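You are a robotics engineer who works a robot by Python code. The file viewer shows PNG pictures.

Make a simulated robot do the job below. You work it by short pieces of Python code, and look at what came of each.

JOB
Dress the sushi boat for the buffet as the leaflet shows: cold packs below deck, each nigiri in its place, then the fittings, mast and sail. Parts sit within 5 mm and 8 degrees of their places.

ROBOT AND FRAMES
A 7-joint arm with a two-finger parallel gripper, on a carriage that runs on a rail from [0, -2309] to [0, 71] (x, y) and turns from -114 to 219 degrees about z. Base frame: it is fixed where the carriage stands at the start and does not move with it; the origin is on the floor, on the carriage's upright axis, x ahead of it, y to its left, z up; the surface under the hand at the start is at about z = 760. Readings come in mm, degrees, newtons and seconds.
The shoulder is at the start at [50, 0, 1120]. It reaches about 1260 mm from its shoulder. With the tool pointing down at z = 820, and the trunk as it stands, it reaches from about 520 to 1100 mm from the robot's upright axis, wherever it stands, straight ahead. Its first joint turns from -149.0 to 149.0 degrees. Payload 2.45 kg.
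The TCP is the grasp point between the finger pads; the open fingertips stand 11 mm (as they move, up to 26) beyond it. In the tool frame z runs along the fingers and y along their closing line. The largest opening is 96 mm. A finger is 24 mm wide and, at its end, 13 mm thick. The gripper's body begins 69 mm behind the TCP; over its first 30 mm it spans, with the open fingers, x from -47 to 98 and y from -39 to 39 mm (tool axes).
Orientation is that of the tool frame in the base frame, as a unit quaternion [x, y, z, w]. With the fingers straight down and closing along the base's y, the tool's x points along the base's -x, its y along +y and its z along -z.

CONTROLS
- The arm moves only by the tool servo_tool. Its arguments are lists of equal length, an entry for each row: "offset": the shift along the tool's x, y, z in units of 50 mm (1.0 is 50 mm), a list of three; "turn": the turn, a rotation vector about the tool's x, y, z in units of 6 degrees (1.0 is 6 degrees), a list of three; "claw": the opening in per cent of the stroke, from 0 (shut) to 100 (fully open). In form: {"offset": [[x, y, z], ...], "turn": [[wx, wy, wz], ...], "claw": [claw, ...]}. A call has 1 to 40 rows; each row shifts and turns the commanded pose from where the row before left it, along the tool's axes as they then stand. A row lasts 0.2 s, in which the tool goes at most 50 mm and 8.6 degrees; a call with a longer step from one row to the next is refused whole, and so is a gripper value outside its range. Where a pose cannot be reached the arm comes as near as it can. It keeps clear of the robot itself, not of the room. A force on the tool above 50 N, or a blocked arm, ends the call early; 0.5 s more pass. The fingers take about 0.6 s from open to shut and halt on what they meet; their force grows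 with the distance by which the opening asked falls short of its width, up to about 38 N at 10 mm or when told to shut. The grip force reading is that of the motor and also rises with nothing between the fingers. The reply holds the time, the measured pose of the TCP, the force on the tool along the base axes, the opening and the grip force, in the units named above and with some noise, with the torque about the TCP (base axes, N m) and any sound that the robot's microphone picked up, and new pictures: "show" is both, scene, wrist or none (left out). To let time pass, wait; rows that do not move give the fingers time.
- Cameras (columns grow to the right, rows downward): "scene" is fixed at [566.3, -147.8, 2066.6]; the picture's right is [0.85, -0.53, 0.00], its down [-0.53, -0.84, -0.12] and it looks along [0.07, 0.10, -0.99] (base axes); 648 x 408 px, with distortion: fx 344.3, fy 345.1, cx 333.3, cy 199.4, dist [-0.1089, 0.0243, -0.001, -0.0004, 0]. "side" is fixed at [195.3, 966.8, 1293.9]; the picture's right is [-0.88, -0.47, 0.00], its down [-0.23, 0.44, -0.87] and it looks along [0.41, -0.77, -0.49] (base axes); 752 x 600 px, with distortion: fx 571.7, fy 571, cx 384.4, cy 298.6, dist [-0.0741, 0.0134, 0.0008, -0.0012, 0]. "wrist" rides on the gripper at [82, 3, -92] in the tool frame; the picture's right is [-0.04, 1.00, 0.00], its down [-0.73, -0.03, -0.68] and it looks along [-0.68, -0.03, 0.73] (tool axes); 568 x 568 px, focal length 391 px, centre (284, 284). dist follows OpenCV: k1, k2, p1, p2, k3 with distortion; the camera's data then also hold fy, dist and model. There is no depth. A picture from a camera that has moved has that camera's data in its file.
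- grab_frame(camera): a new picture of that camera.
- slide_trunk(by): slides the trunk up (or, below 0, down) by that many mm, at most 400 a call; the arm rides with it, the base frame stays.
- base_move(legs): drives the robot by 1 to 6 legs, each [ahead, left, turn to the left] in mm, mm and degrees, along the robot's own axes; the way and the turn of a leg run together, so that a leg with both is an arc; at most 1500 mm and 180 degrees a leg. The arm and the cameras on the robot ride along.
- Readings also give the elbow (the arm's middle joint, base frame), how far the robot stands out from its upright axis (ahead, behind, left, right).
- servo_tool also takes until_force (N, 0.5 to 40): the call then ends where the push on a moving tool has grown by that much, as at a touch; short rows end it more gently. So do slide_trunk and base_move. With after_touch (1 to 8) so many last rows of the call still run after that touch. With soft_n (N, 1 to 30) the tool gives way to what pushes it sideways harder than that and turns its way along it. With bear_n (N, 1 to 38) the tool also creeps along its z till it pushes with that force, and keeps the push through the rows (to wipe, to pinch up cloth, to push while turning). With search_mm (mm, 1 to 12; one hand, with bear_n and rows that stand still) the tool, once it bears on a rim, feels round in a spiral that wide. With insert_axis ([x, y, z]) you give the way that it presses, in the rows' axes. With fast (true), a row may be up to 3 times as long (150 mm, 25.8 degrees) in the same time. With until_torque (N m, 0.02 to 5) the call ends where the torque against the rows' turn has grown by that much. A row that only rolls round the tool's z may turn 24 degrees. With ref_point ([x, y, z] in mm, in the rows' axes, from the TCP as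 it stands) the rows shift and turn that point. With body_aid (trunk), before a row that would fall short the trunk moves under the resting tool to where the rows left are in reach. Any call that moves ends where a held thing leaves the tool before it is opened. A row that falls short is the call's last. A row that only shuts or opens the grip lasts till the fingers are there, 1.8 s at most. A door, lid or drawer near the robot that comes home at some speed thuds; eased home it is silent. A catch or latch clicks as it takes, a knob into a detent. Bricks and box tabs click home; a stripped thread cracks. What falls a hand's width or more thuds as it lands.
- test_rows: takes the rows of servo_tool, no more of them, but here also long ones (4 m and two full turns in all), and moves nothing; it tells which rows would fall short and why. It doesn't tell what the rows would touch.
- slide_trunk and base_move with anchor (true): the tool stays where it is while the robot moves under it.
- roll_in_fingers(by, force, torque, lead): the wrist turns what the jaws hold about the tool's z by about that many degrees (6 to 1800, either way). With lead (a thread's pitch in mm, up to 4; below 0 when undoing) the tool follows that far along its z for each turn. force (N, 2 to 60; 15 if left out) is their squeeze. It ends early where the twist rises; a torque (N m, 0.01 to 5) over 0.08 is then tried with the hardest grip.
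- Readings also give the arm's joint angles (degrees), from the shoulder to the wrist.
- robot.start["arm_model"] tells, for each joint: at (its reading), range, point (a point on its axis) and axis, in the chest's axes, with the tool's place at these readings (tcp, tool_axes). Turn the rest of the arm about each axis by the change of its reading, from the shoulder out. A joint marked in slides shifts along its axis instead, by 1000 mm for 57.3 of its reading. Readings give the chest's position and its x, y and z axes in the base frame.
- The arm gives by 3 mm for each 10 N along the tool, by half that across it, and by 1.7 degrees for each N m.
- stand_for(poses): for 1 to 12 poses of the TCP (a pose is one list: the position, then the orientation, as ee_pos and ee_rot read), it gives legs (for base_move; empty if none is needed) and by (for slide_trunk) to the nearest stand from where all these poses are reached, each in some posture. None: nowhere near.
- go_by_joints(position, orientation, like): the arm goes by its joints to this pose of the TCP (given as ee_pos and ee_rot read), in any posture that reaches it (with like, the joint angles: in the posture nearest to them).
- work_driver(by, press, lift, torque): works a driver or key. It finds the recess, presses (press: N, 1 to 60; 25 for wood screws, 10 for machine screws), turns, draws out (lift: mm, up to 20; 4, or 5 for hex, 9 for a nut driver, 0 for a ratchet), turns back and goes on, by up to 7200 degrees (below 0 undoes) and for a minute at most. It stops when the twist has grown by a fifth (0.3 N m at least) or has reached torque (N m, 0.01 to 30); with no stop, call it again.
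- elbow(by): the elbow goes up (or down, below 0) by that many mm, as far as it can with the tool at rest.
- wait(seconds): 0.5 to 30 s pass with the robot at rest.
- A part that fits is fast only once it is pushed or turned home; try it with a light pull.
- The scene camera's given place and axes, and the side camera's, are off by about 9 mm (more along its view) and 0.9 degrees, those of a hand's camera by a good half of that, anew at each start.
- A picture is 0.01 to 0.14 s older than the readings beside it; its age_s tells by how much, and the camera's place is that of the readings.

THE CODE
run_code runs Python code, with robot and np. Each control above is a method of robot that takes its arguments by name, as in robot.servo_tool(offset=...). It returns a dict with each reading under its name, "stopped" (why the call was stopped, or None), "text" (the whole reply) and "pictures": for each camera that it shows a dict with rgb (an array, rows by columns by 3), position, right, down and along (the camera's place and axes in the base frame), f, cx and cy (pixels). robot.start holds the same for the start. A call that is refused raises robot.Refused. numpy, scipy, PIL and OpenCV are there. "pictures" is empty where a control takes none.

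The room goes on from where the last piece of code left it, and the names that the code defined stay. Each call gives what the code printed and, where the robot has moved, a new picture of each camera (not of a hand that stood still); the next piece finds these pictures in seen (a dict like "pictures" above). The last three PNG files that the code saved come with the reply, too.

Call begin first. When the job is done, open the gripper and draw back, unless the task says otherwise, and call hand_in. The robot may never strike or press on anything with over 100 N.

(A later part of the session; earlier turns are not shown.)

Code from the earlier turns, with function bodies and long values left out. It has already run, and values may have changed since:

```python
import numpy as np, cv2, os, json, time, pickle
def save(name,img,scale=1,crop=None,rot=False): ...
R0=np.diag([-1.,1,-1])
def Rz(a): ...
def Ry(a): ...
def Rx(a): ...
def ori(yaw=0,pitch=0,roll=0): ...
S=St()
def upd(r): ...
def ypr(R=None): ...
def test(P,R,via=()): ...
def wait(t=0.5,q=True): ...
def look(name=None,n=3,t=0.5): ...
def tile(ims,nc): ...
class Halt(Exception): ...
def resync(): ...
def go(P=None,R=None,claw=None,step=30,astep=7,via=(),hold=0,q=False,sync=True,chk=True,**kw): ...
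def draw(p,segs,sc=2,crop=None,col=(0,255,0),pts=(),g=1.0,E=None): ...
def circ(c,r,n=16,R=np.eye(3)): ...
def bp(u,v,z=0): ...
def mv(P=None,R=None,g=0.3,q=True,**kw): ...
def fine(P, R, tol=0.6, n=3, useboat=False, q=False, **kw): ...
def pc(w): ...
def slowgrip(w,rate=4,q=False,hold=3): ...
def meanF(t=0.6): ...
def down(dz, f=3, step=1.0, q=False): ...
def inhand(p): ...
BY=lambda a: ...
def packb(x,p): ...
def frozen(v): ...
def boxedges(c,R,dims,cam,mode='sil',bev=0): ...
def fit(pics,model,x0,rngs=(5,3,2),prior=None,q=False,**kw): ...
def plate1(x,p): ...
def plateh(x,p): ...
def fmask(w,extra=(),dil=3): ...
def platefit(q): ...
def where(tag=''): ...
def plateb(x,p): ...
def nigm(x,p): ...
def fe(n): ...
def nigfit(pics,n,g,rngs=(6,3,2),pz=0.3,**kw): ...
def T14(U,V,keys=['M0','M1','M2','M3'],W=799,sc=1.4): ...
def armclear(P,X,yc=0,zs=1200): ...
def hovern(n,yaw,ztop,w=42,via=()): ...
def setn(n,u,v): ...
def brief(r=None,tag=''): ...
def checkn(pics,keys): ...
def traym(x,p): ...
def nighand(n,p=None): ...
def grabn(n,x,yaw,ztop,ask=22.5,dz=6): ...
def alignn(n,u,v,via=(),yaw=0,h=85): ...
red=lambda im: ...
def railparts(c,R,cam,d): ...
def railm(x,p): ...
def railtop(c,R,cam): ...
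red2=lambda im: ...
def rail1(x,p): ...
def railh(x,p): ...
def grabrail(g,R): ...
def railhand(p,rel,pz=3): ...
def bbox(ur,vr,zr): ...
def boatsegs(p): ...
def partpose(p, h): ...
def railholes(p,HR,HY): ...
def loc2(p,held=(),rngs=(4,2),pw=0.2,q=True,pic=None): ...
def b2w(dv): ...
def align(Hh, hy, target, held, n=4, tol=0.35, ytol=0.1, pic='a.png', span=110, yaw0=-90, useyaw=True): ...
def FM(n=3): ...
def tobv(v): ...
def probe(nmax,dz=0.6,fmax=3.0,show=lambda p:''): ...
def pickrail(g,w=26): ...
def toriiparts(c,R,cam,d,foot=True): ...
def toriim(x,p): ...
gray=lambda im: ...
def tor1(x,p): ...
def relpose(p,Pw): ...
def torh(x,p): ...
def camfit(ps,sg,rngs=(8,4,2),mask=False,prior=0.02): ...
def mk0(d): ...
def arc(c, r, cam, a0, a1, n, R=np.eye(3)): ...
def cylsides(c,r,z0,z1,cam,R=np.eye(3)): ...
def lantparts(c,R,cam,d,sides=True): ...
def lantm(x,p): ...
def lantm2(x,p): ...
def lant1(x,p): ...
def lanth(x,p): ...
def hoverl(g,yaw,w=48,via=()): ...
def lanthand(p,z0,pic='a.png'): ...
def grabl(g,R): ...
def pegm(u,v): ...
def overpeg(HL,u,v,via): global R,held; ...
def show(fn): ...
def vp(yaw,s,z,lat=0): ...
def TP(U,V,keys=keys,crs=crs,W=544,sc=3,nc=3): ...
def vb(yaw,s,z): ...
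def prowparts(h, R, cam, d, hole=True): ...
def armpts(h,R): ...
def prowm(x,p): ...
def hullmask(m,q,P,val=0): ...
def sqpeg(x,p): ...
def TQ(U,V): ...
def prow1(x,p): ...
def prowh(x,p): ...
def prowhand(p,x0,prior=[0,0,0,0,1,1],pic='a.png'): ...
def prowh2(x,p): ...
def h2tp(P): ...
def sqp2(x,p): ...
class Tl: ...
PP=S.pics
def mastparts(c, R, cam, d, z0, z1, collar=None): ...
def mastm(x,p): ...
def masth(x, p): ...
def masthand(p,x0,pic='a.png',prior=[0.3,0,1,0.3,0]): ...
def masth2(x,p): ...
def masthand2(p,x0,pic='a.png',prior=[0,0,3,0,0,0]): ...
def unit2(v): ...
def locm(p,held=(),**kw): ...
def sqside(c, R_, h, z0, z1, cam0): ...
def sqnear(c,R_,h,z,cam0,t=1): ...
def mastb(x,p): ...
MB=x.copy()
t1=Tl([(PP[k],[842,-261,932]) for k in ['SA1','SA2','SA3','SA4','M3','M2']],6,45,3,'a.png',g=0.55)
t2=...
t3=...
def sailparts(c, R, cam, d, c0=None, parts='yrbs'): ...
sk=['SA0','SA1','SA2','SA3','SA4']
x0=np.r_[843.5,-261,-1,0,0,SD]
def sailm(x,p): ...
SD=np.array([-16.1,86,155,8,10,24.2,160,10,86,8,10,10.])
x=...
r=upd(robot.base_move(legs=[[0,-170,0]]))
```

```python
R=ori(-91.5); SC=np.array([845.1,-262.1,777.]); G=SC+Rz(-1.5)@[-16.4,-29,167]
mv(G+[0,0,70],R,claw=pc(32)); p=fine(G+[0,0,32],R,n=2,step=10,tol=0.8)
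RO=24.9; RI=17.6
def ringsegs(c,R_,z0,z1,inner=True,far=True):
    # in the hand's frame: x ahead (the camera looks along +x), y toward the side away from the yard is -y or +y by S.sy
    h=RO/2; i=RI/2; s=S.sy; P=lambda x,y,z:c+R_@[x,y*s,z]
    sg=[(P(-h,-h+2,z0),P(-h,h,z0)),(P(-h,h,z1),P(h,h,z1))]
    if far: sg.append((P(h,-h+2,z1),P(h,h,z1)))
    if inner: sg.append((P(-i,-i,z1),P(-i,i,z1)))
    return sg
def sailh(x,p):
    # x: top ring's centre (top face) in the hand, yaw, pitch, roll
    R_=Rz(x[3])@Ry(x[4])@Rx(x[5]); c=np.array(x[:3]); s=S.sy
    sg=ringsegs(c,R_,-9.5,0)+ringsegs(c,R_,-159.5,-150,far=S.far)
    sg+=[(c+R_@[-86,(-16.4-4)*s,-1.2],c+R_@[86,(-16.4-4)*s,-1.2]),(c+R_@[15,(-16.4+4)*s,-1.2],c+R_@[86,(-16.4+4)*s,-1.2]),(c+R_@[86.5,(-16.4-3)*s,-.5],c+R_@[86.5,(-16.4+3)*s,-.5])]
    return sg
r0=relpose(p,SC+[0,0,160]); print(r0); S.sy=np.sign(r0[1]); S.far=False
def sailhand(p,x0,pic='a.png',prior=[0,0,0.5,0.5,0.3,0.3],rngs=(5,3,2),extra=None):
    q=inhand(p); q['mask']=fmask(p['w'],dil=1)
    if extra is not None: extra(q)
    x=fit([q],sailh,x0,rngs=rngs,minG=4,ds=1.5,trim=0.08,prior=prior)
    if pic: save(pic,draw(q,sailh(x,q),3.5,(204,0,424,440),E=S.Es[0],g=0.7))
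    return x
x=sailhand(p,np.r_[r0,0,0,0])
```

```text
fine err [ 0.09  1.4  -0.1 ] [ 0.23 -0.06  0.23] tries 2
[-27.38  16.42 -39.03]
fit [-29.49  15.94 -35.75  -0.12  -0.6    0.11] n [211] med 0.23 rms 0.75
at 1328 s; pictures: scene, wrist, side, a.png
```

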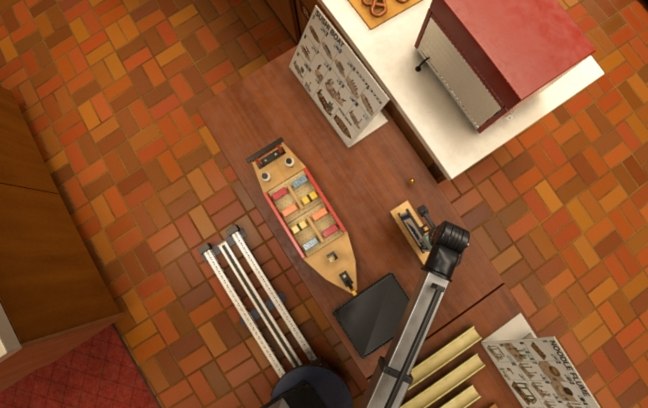

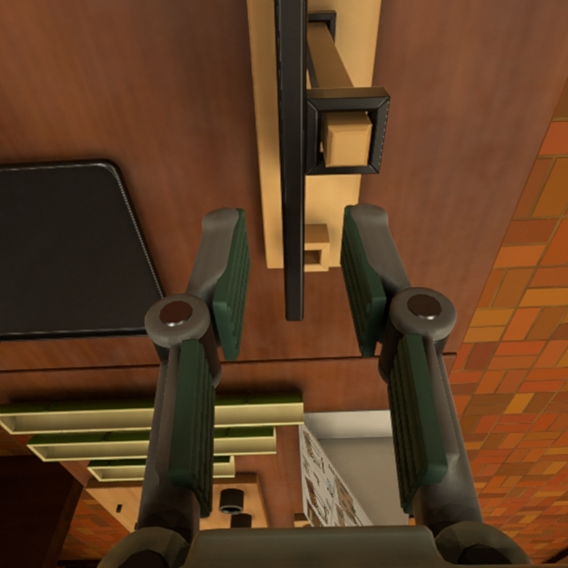

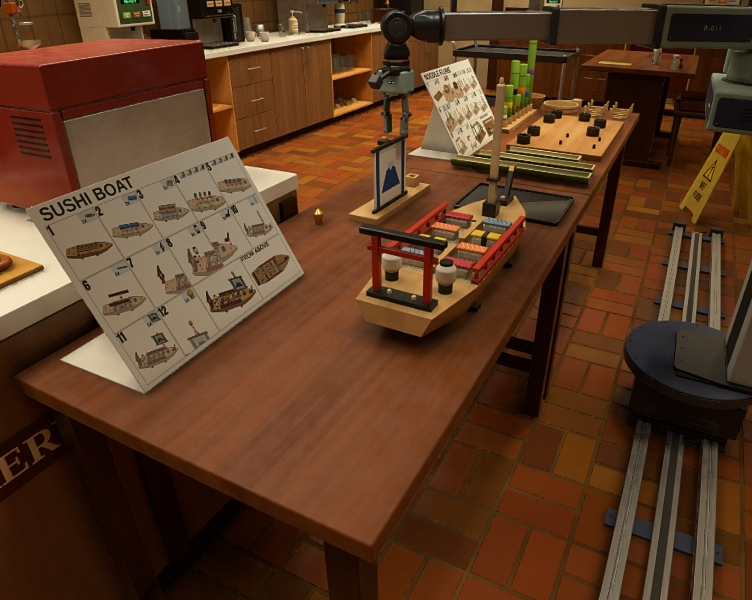

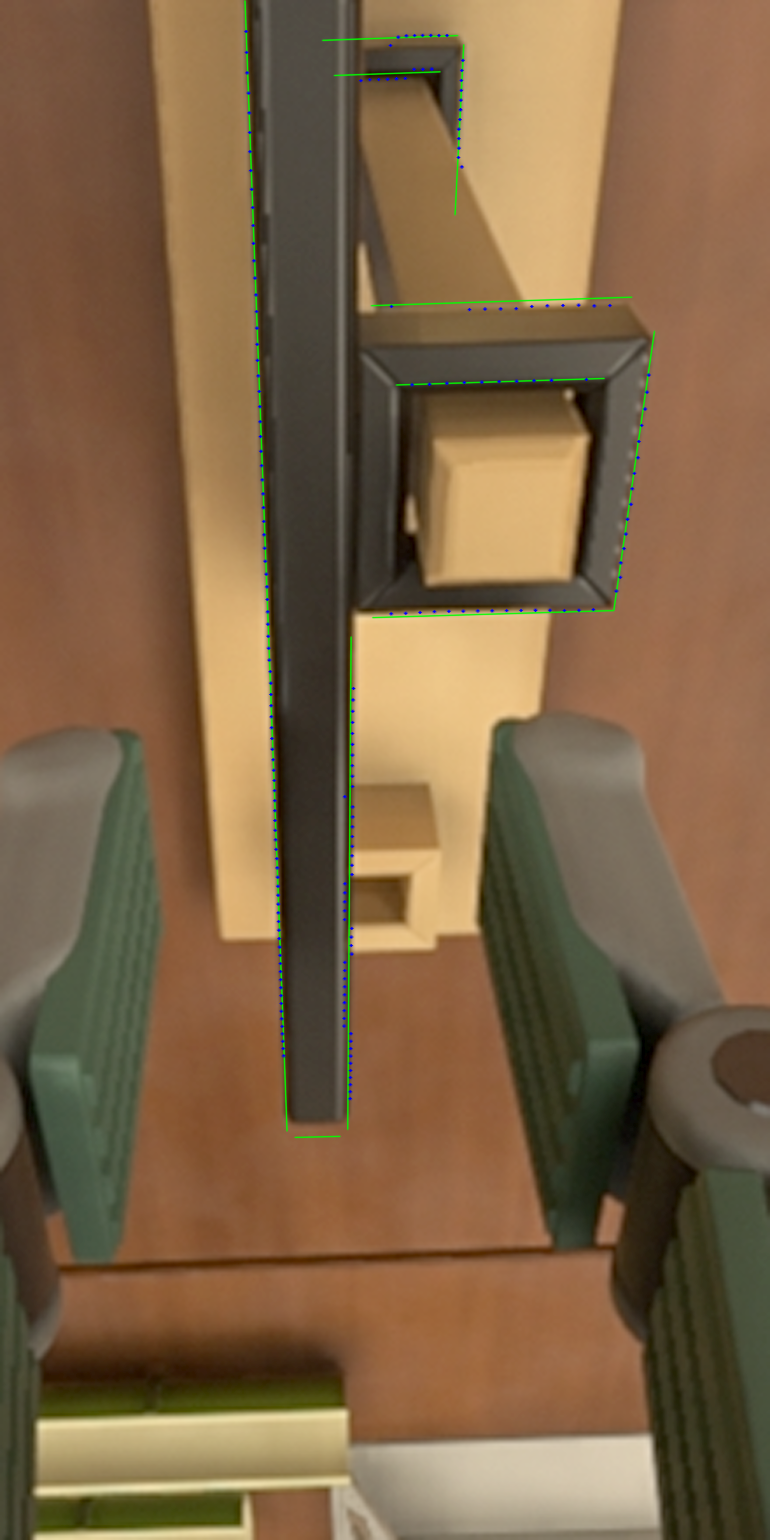

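```python
def sailh3(x,p):
    global RO,RI
    RO,RI=x[6],x[7]; return sailh(x[:6],p)
def yardmask(q):
    c=S.sh[:3]; hullmask(q['mask'],q,[c+[a,b,z] for a in(-86,-14) for b in(-19,-11.5) for z in(-9,0)])
S.sh=np.r_[r0,0,0,0]
q=inhand(p); q['mask']=fmask(p['w'],dil=1); yardmask(q)
x=fit([q],sailh3,np.r_[r0,0,0,0,25.4,17.6],rngs=(5,3,2),minG=4,ds=1.5,trim=0.08,prior=[0,0,5,0.5,0.5,0.3,0,0]); RO,RI=x[6:8]
tx=np.array([-29.5,16.2]); d=x[:2]-tx; print('shift',d)
mv(S.cp+Rz(-91.5)@[d[0],d[1],0],S.cR,g=0,chk=False)
down(-x[2]-7,f=3,step=2.5)
pa=look('SG0'); S.sh=np.r_[tx,-7,0,0,0]; print(relpose(pa,SC+[0,0,160]))
x=sailhand(pa,S.sh,prior=[0,0,1,0.5,0.3,0.3],extra=yardmask)
```

```text
fit [-30.28  15.97 -33.45  -0.15  -0.51   0.23  23.62  17.56] n [208] med 0.18 rms 0.52
shift [-0.78 -0.23]
 t 1330.6 pos [828.8, -287.7, 949.8] ypr [-91.3   -0.24   0.08] F [0.3, -0.4, 0.5] M [-0.01, 0.03, -0.02] w 32.0 gf 0.0 stop 
[-26.3   15.4  -13.66]
fit [-29.28  15.32  -8.01  -0.12  -0.65   0.25] n [190] med 0.16 rms 0.26
at 1331 s; pictures: scene, wrist, side, a.png
```

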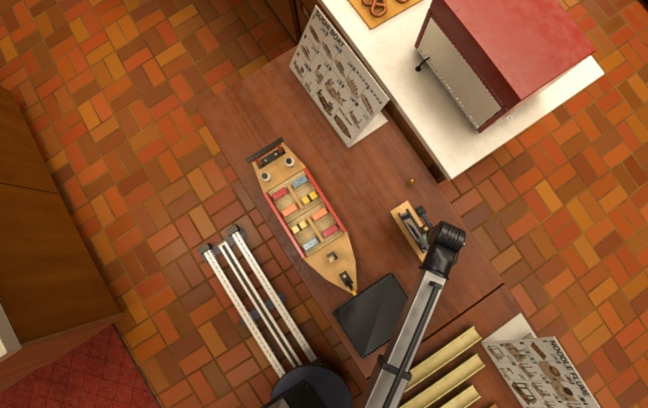

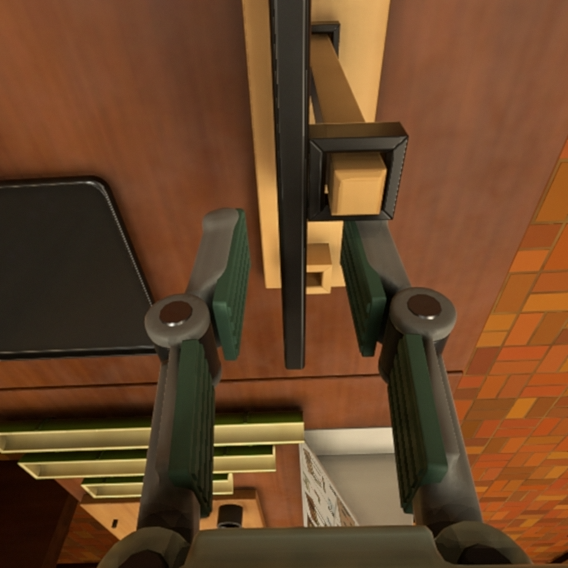

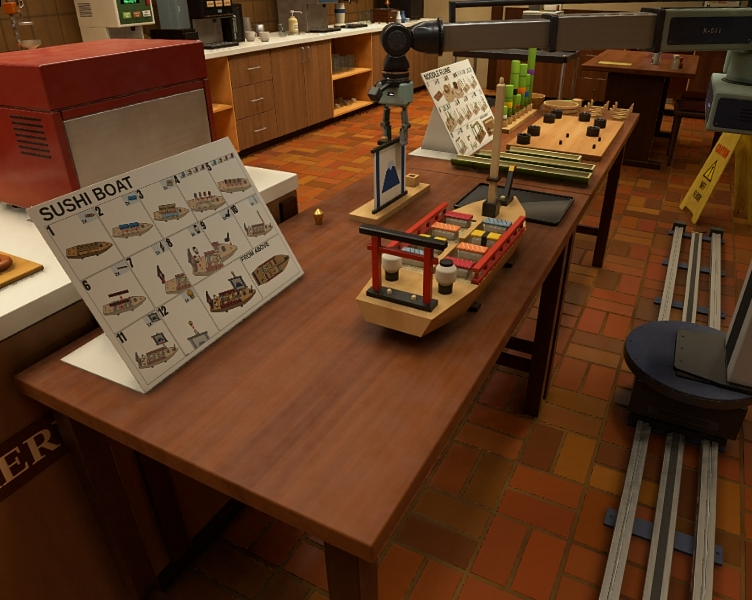

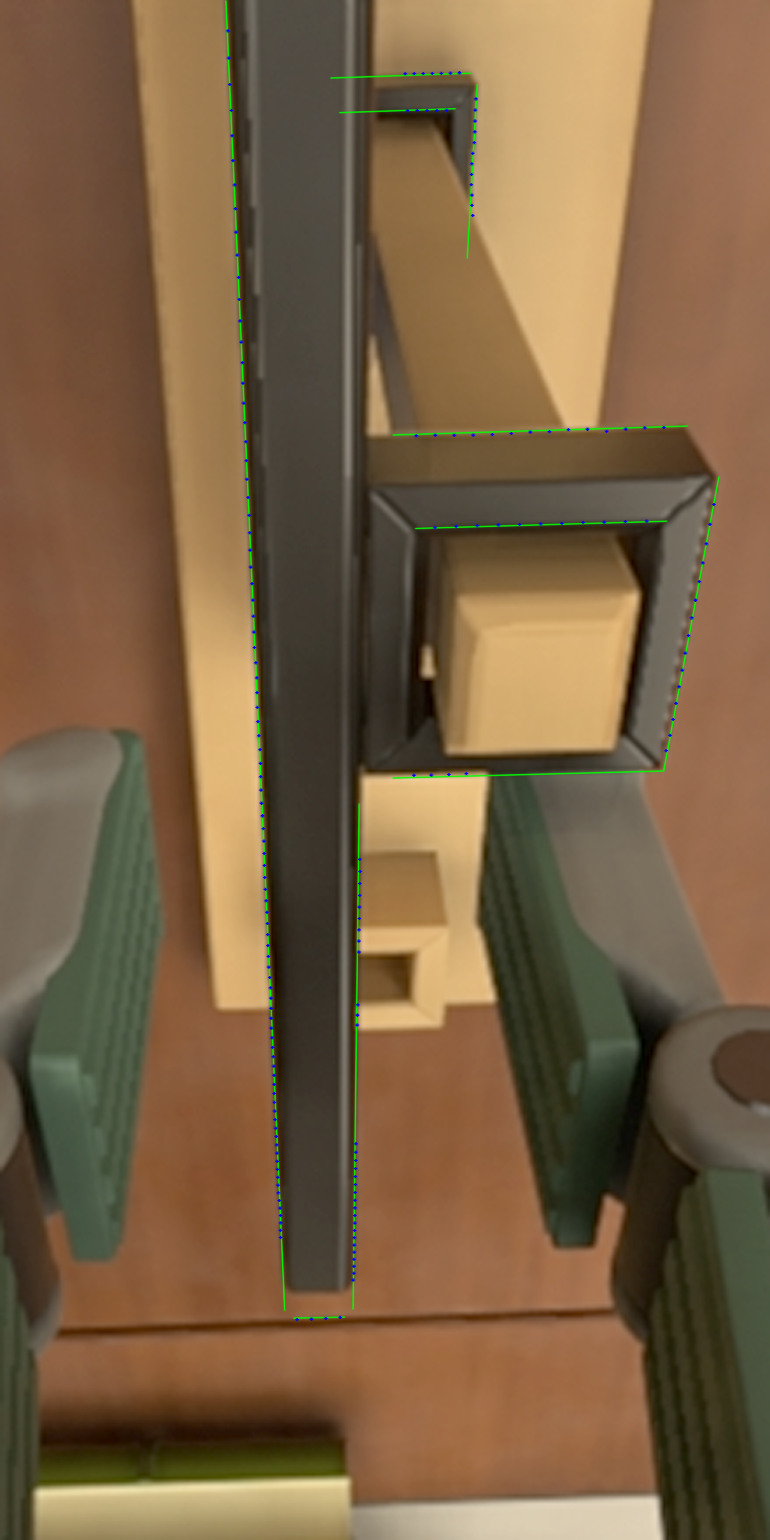

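```python
SM=dict(ro=25.2,ri=17.6,yl=-20.6,yr=-12.4,ye=86.0)
def sailsegs(c,R_,m,far=False):
    h=m['ro']/2; i=m['ri']/2; P=lambda x,y,z:c+R_@[x,y,z]; sg=[]
    for z0,z1,fa in((-9.5,0,True),(-159.5,-150,far)):
        sg+=[(P(-h,-h+3,z0),P(-h,h-1,z0)),(P(-h+1,h,z1-.3),P(h-1,h,z1-.3)),(P(-i,-i+1,z1-.3),P(-i,i-1,z1-.3))]
        if fa: sg.append((P(h,-h+3,z1-.3),P(h,h-1,z1-.3)))
    sg+=[(P(-86,m['yl'],-1.2),P(84,m['yl'],-1.2)),(P(15,m['yr'],-1.2),P(84,m['yr'],-1.2)),(P(m['ye'],-19,-.5),P(m['ye'],-14,-.5))]
    return sg
def sailfit(p,x0,z,free=False,pic='a.png',rngs=(5,3,2),far=False,extra=None):
    q=inhand(p); q['mask']=fmask(p['w'],dil=1); S.sh=np.r_[x0[0],x0[1],z]; yardmask(q)
    if extra: extra(q)
    ks=list(SM)
    def mod(x,p):
        m=dict(zip(ks,x[5:])) if free else SM
        return sailsegs(np.array([x[0],x[1],z]),Rz(x[2])@Ry(x[3])@Rx(x[4]),m,far)
    x=fit([q],mod,np.r_[x0[:5],[SM[k] for k in ks]] if free else x0[:5],rngs=rngs,minG=4,ds=1.2,trim=0.05)
    if pic: save(pic,draw(q,mod(x,q),3.5,(204,0,424,440),E=S.Es[0],g=0.7))
    return x
r1=relpose(p,SC+[0,0,160]); xa=sailfit(p,np.r_[r1[:2],0,0,0],r1[2],free=True,pic='b.png')
r2_=relpose(pa,SC+[0,0,160]); xb=sailfit(pa,np.r_[r2_[:2],0,0,0],r2_[2],free=True)
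print(r1,r2_)
```

```text
fit [-27.89  16.97  -0.17  -0.14  -0.13  24.89  18.37 -21.52 -13.03  86.79] n [255] med 0.13 rms 0.47
fit [-26.21  16.44  -0.17  -0.09  -0.18  25.16  18.56 -21.68 -13.02  87.68] n [233] med 0.07 rms 0.22
[-27.38  16.42 -39.03] [-26.3   15.4  -13.66]
at 1331 s; pictures: b.png, a.png
```

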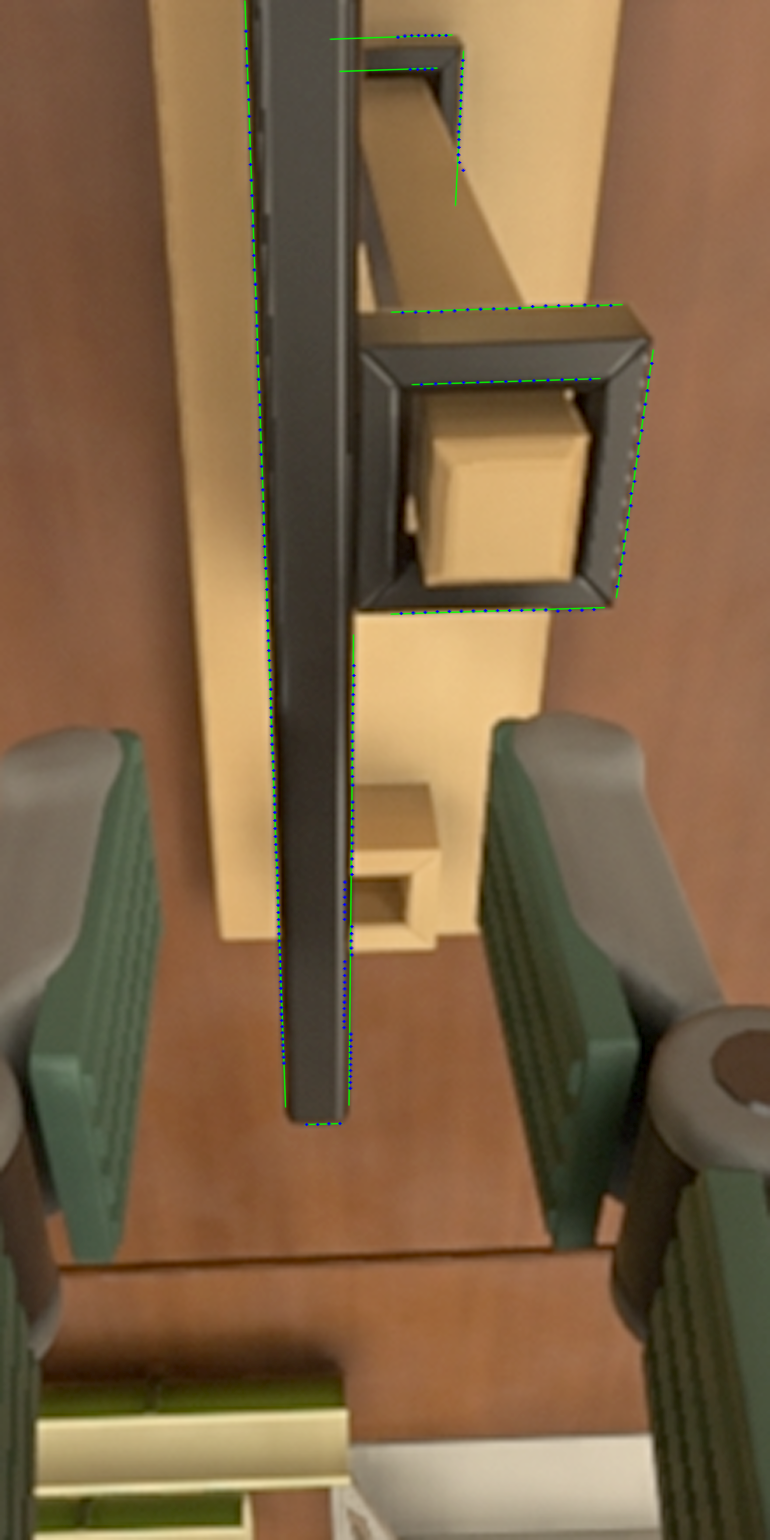

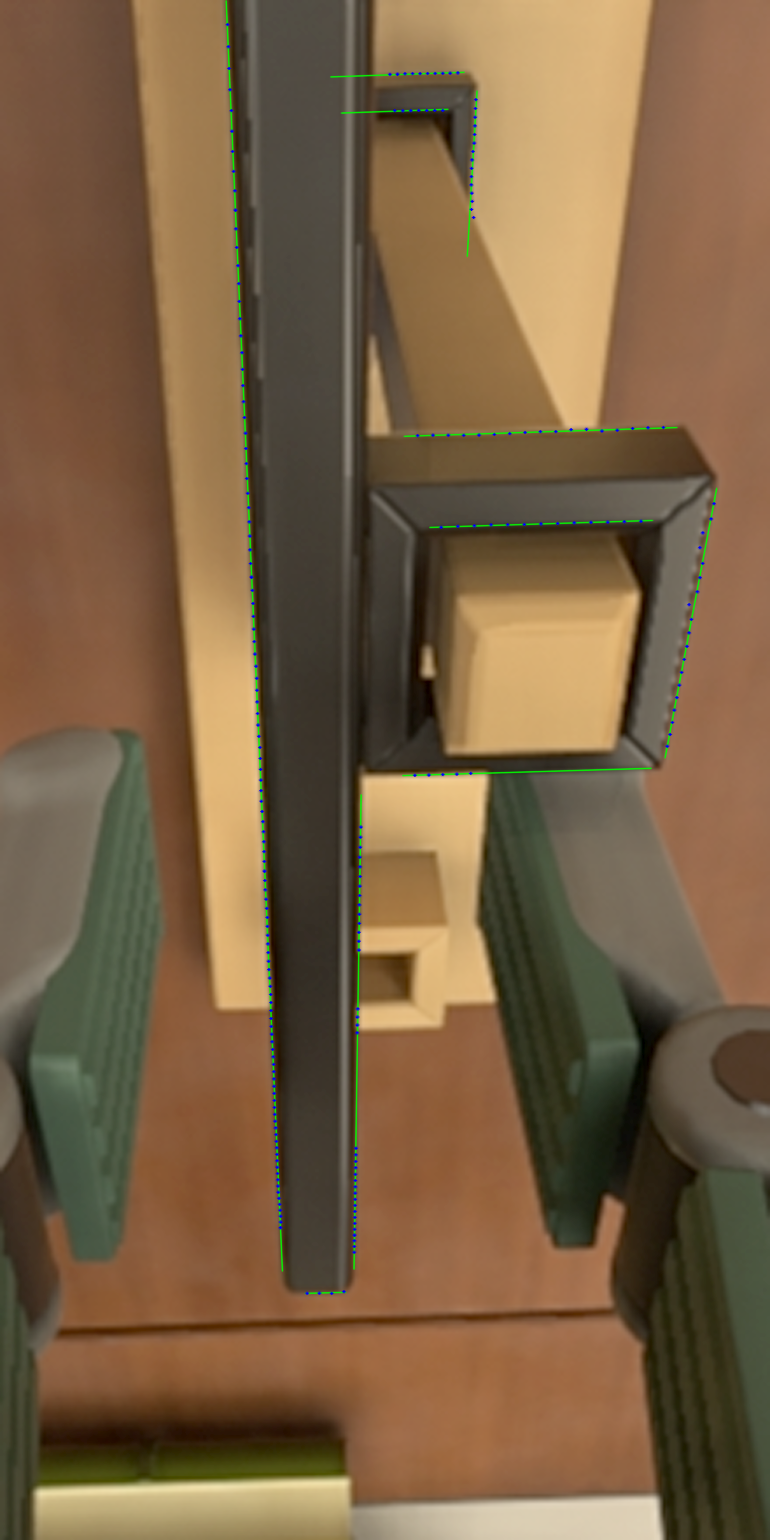

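```python
SM=dict(ro=25.0,ri=18.45,yl=-21.6,yr=-13.02,ye=87.2)
mv(S.cp+Rz(-91.5)@[2.8,-0.6,0],S.cR,g=0,chk=False); down(6,f=3,step=1.5)
pa=look('SG0'); ra=relpose(pa,SC+[0,0,160]); print(ra); x=sailfit(pa,np.r_[ra[:2],0,0,0],ra[2],pic=None)
if abs(x[1]-17.0)>0.8:
    mv(S.cp+Rz(-91.5)@[0,x[1]-17.0,0],S.cR,g=0,chk=False); pa=look('SG0'); ra=relpose(pa,SC+[0,0,160]); x=sailfit(pa,x,ra[2],pic=None)
F0,M0=FM()
slowgrip(15,rate=4,hold=1,q=True); r=slowgrip(0,rate=1.5); pb=look('SG1'); rb=relpose(pb,SC+[0,0,160]); SZ=(ra[2]+rb[2])/2; x=sailfit(pb,x,SZ,pic='b.png'); F,M=FM(); print(F-F0,M-M0,SZ)
if not 5<r['grip_width']<10: raise Halt('grip?')
r=go(S.cp+[0,0,15],S.cR,sync=False,step=2,until_force=4,chk=False); F,M=FM(); print(F-F0,M-M0)
pb=look('SG2'); x=sailfit(pb,x,SZ)
```

```text
t 1332.9 pos [826.1, -290.9, 944.8] ypr [-91.3   -0.32  -0.  ] F [0.1, 1.3, -0.2] M [0.02, 0.01, 0.01] w 32.0 gf 0.0 stop 
[-29.91  17.12  -7.63]
fit [-29.28  17.58  -0.13  -0.1   -0.12] n [233] med 0.13 rms 0.37
 t 1339.7 pos [826.2, -291.0, 944.9] ypr [-91.3   -0.24   0.08] F [-0.3, 0.4, -0.2] M [-0.01, 0.0, 0.0] w 8.9 gf 24.3 stop 
    > mean force: [-0.12, 0.06, -0.09]
fit [-29.31  17.01   0.06  -0.1   -0.09] n [143] med 0.11 rms 0.48
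[ 0.11 -0.25  0.12] [ 0.02 -0.02 -0.03] -7.682871291745073
 t 1343.7 pos [827.9, -290.5, 958.5] ypr [-91.3   -0.24   0.08] F [-0.3, 0.7, -0.1] M [-0.02, -0.01, 0.0] w 8.9 gf 24.4 stop 
[-0.07 -0.11 -0.17] [ 0.01  0.01 -0.02]
fit [-29.34  16.98   0.12  -0.38  -0.08] n [138] med 0.12 rms 0.64
at 1346 s; pictures: scene, wrist, side, b.png, a.png
```

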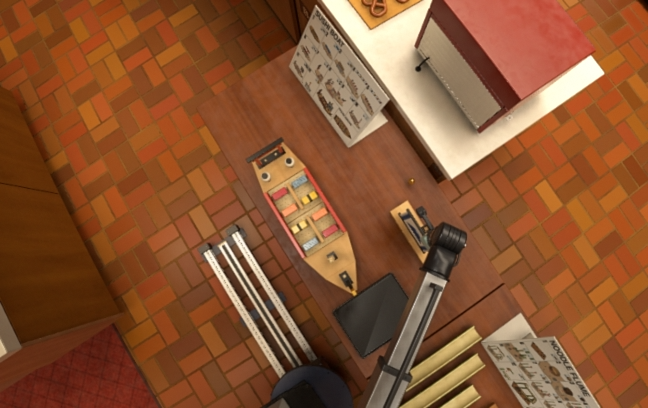

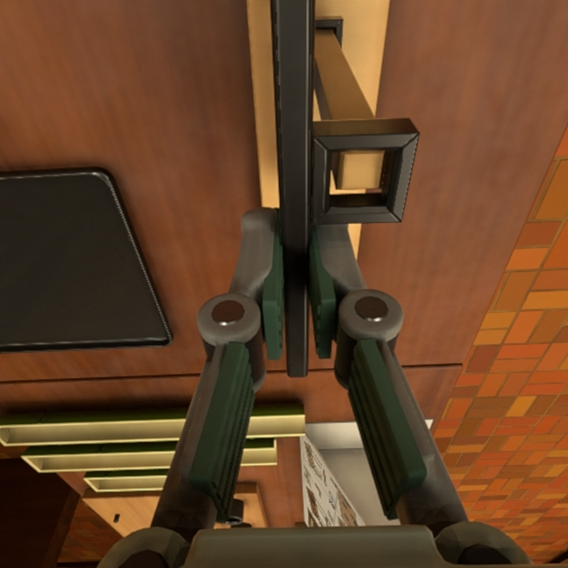

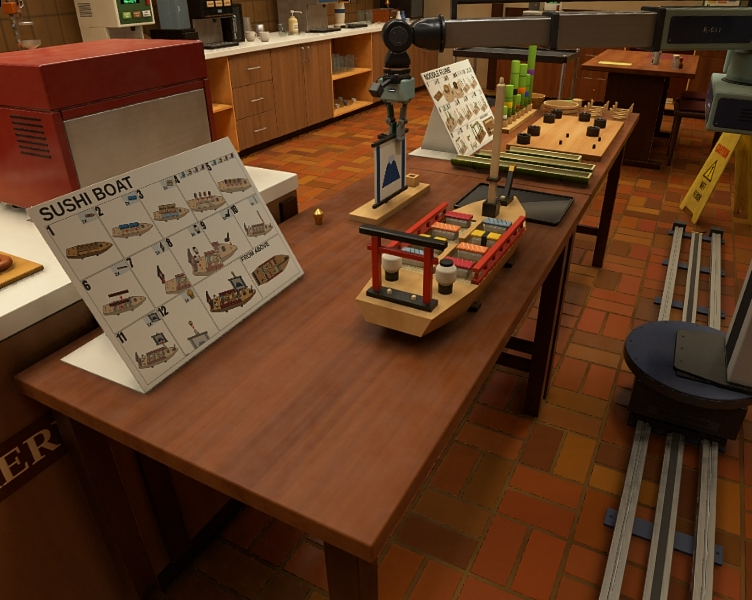

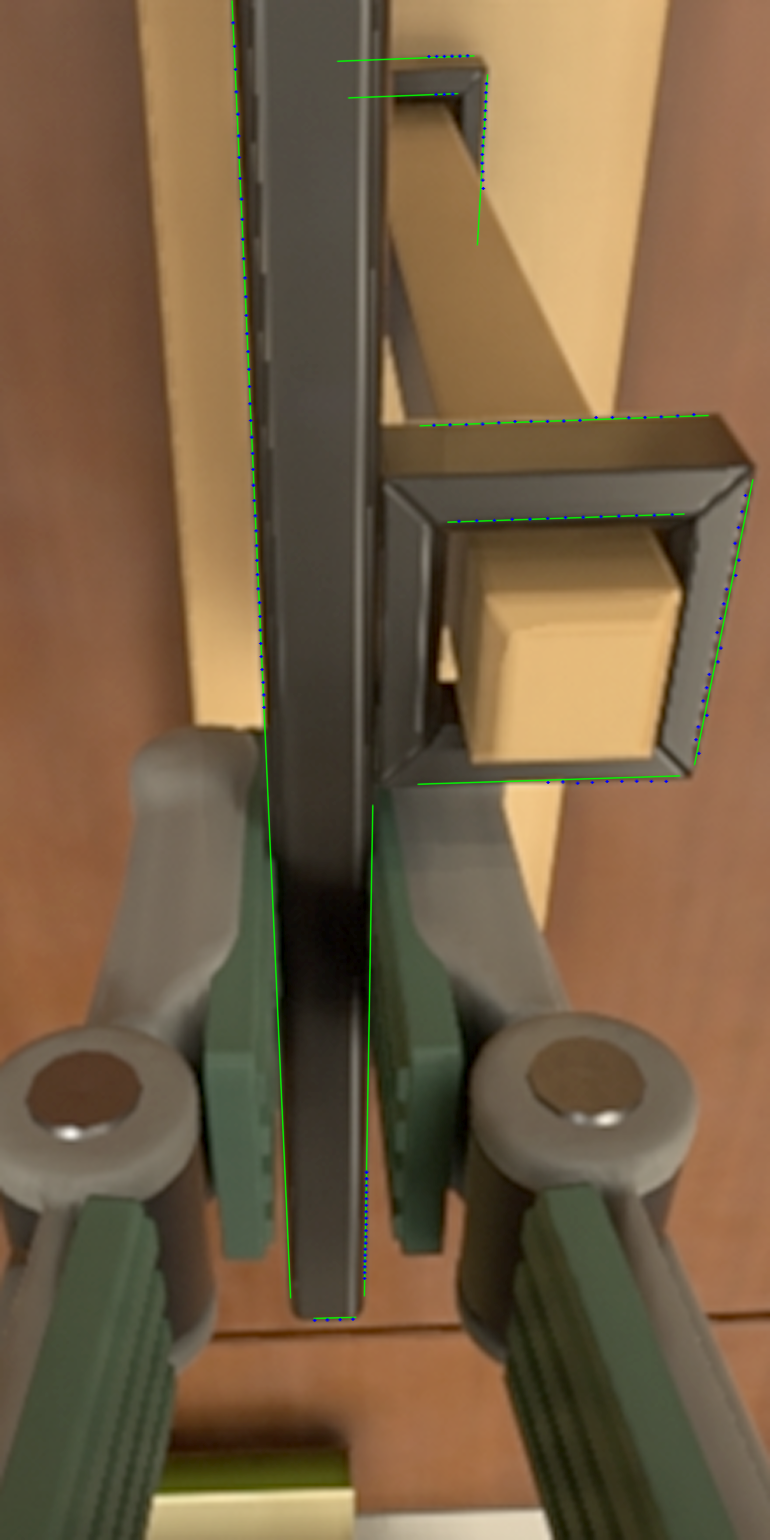

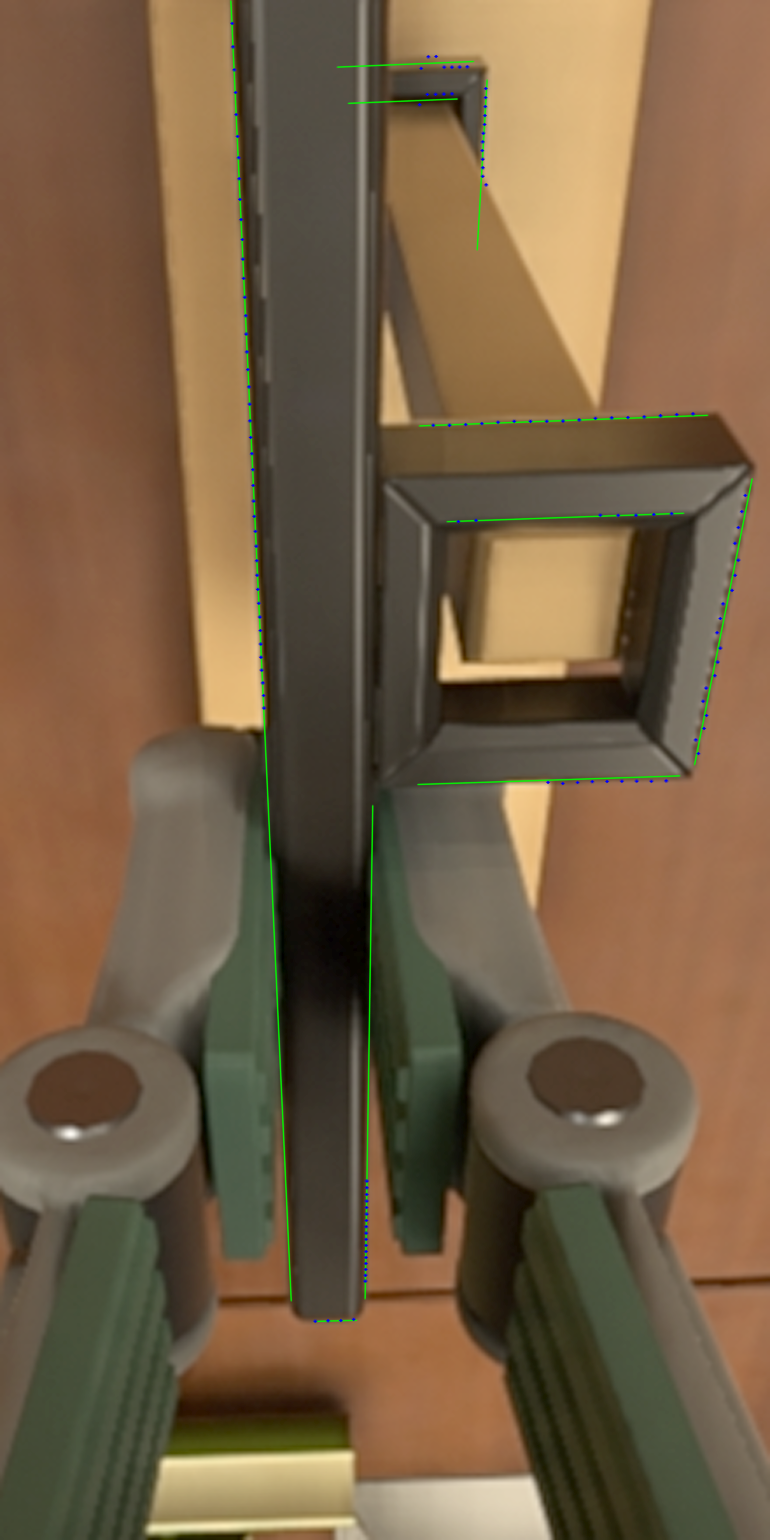

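```python
SH=np.array([-29.3,17.0,0.05,-0.1,-0.09]); P0_=S.cp.copy(); T0=look(n=1)['T']; ims=[]
for i in range(4):
    r=go(S.cp+[0,0,45],S.cR,sync=False,step=3,until_force=2.5,chk=False,q=True)
    p=look('SU%d'%i,n=2); F=meanF(0.5); print(i,p['T']-T0,ypr(p['TR']),F-F0)
    ims.append(draw(p,[],4,(290,0,390,150),g=0.7))
    if r['stopped']: break
save('a.png',tile(ims,4)); x=sailfit(p,SH,SZ,pic='b.png',far=True,rngs=(2,1.5))
```

```text
0 [-0.19  0.26 46.08] [-91.28  -0.14   0.07] [ 0.36  0.19 -0.22]
1 [-0.67 -0.81 91.51] [-91.28  -0.23   0.1 ] [-0.3   0.02 -0.1 ]
2 [ -0.27  -0.19 135.34] [-91.26  -0.19   0.08] [ 0.33 -0.29 -0.78]
3 [ -1.56   0.07 180.28] [-91.25  -0.21   0.07] [ 0.02  0.17 -0.28]
fit [-29.44  17.     0.11  -0.13  -0.21] n [163] med 0.15 rms 0.35
at 1364 s; pictures: scene, wrist, side, a.png, b.png
```

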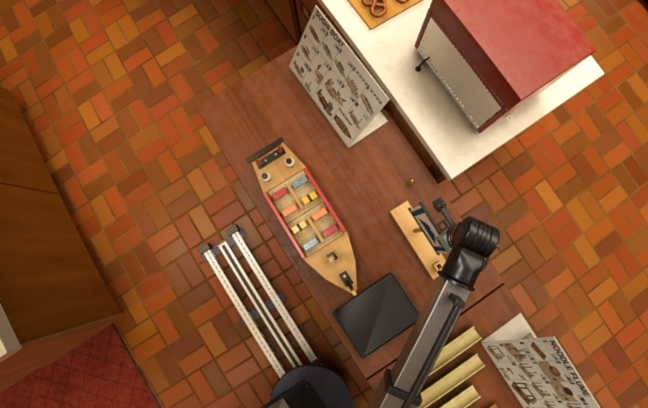

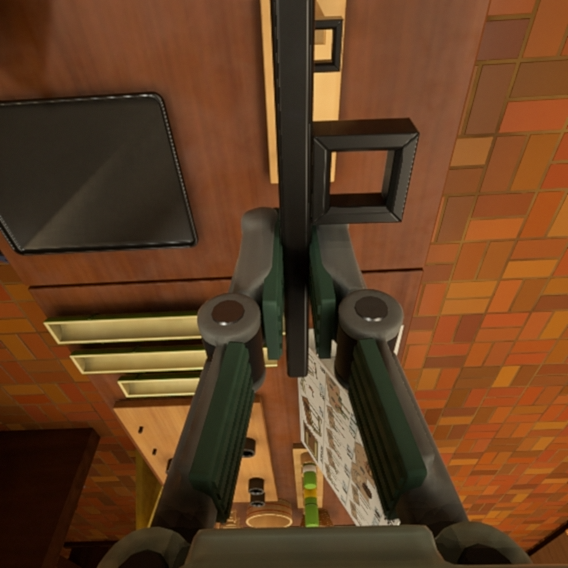

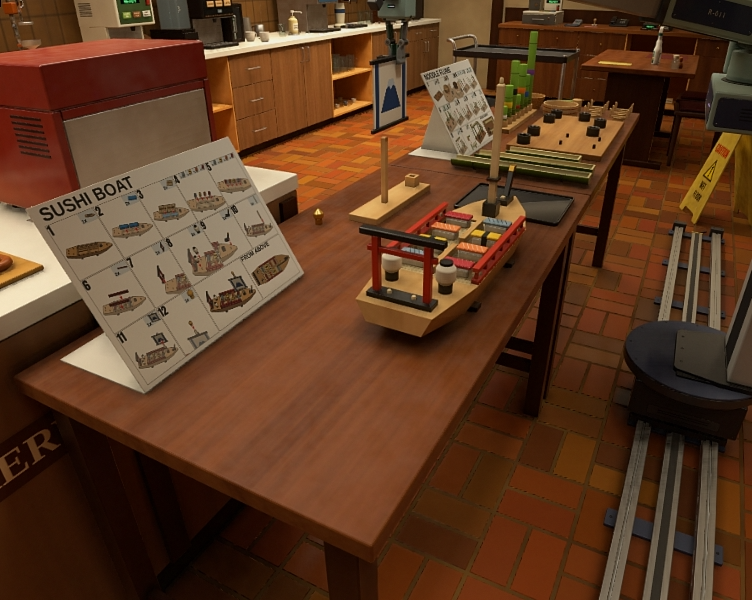

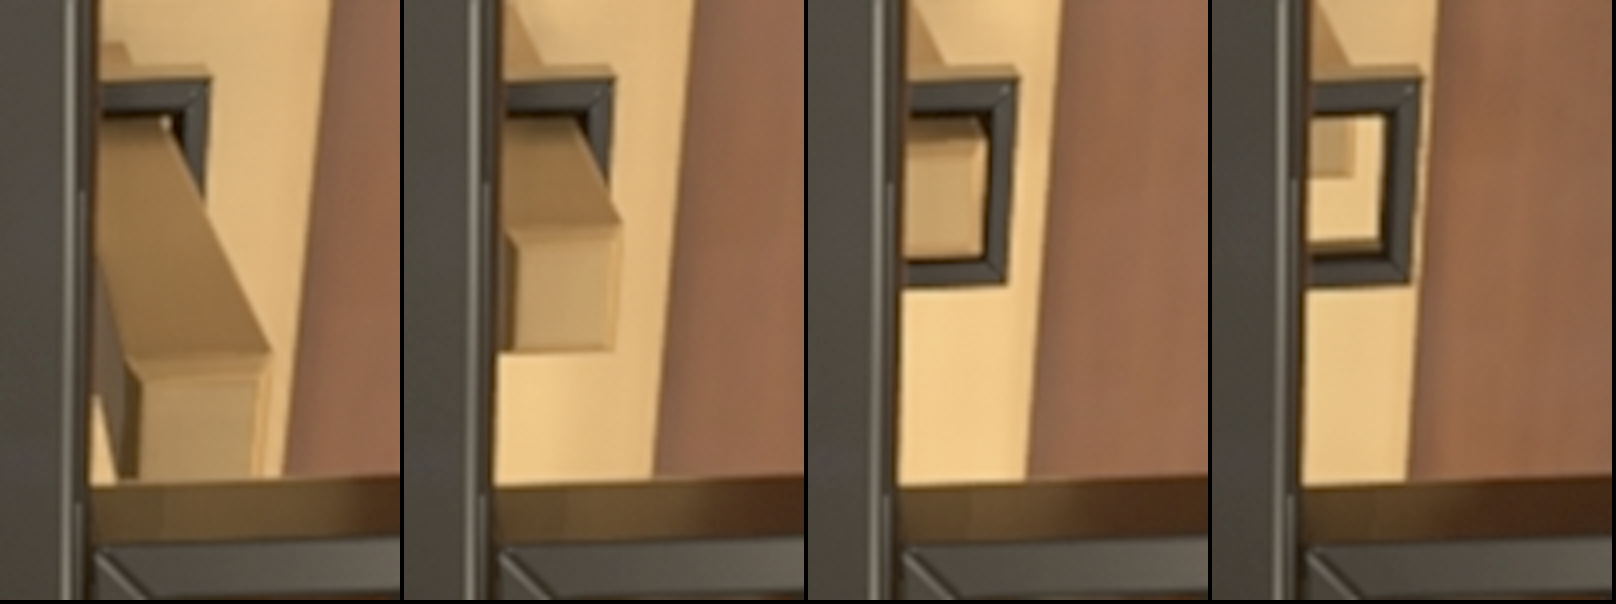

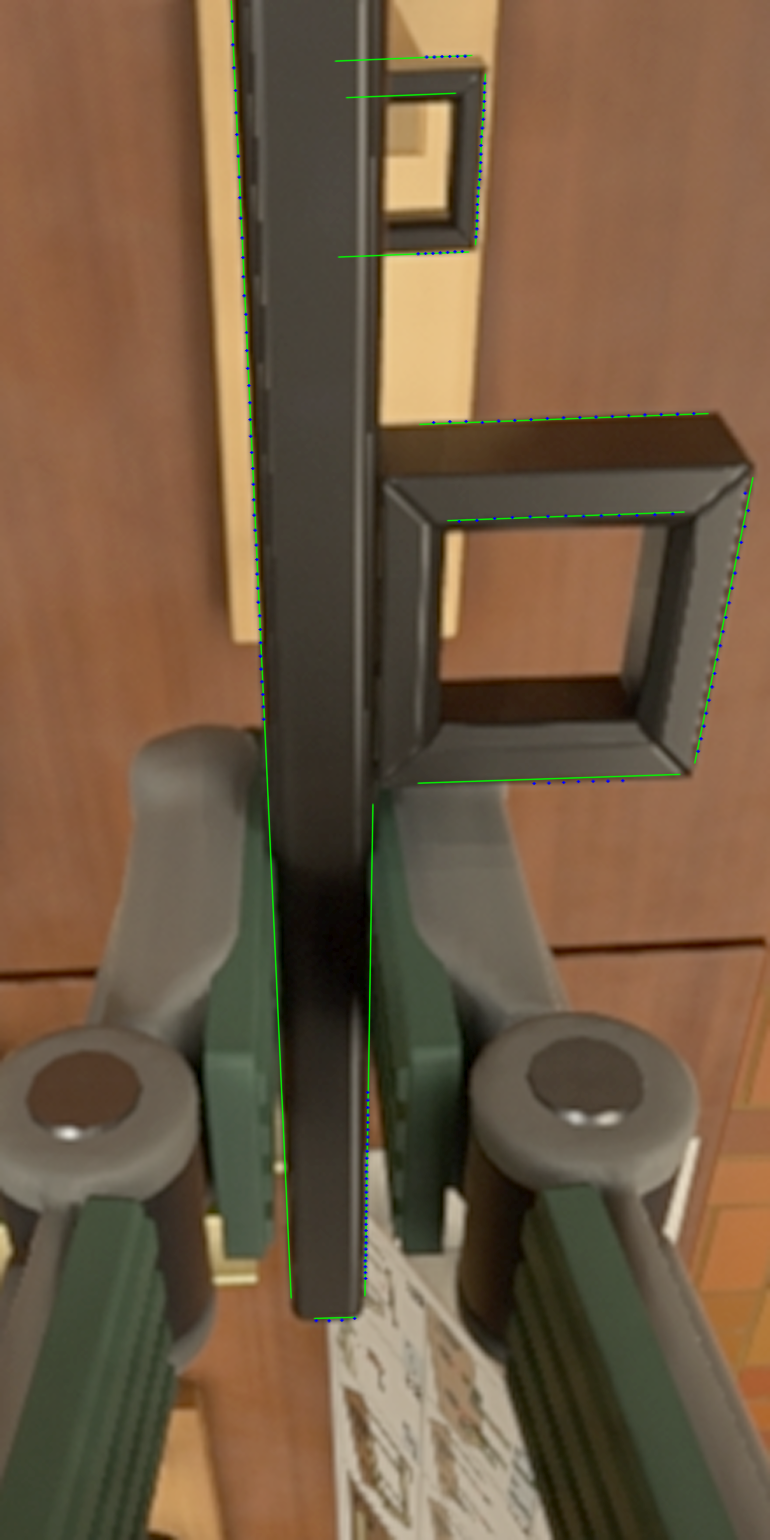

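```python
SH=x.copy(); RS=Rz(SH[2])@Ry(SH[3])@Rx(SH[4]); HT=np.array([SH[0],SH[1],SZ]); HB=HT+RS@[0,0,-159.7]; print(HT,HB)
held=[h2tp([HT+RS@[a,b,c] for a in(-88,88) for b in(-22,-12) for c in(-161,1)]),h2tp([HT+RS@[a,b,c] for a in(-13.5,13.5) for b in(-13.5,13.5) for c in(-11,1)]),h2tp([HT+RS@[a,b,c] for a in(-13.5,13.5) for b in(-13.5,13.5) for c in(-161,-149)])]
R=BY(-90-SH[2])
t=bp(184.3,-0.5,302)-R@R0.T@HB; print(t)
mv(t+b2w(np.array([-15,-30,0])),R,via=[(np.array([800,-280,1250.]),S.cR),(np.array([700,-230,t[2]+3]),R)],step=15)
p=look('SV0',n=4); brief(); print(S.last['joint angles'])
q=locm(p,held,q=False,pic='a.png',rngs=(8,4,2)); print(partpose(q,HB))
save('b.png',draw(q,mastb(MB,q)+[s[:2] for s in circ(bp(184.3,-0.5,286.8),3.2,12)],6,(270,0,430,160),g=0.8))
```

```text
[-29.44  17.    -7.68] [ -29.07   16.43 -167.38]
[ 519.33 -199.19 1298.45]
 t 1372.0 pos [488.7, -184.6, 1298.7] ypr [-91.3   -0.24   0.08] F [-0.3, -1.4, 0.5] M [-0.04, 0.01, 0.03] w 8.9 gf 24.6 stop 
    > mean force: [-0.09, -0.01, -0.53]
[-52.3, 113.1, 9.8, 9.8, 0.1, -112.8, 144.9]
loc d [ 0.47  0.86 -0.19  0.37 -0.25  0.02] n 31 med 0.05
[168.62 -30.68 301.92]
at 1372 s; pictures: scene, wrist, side, a.png, b.png
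```

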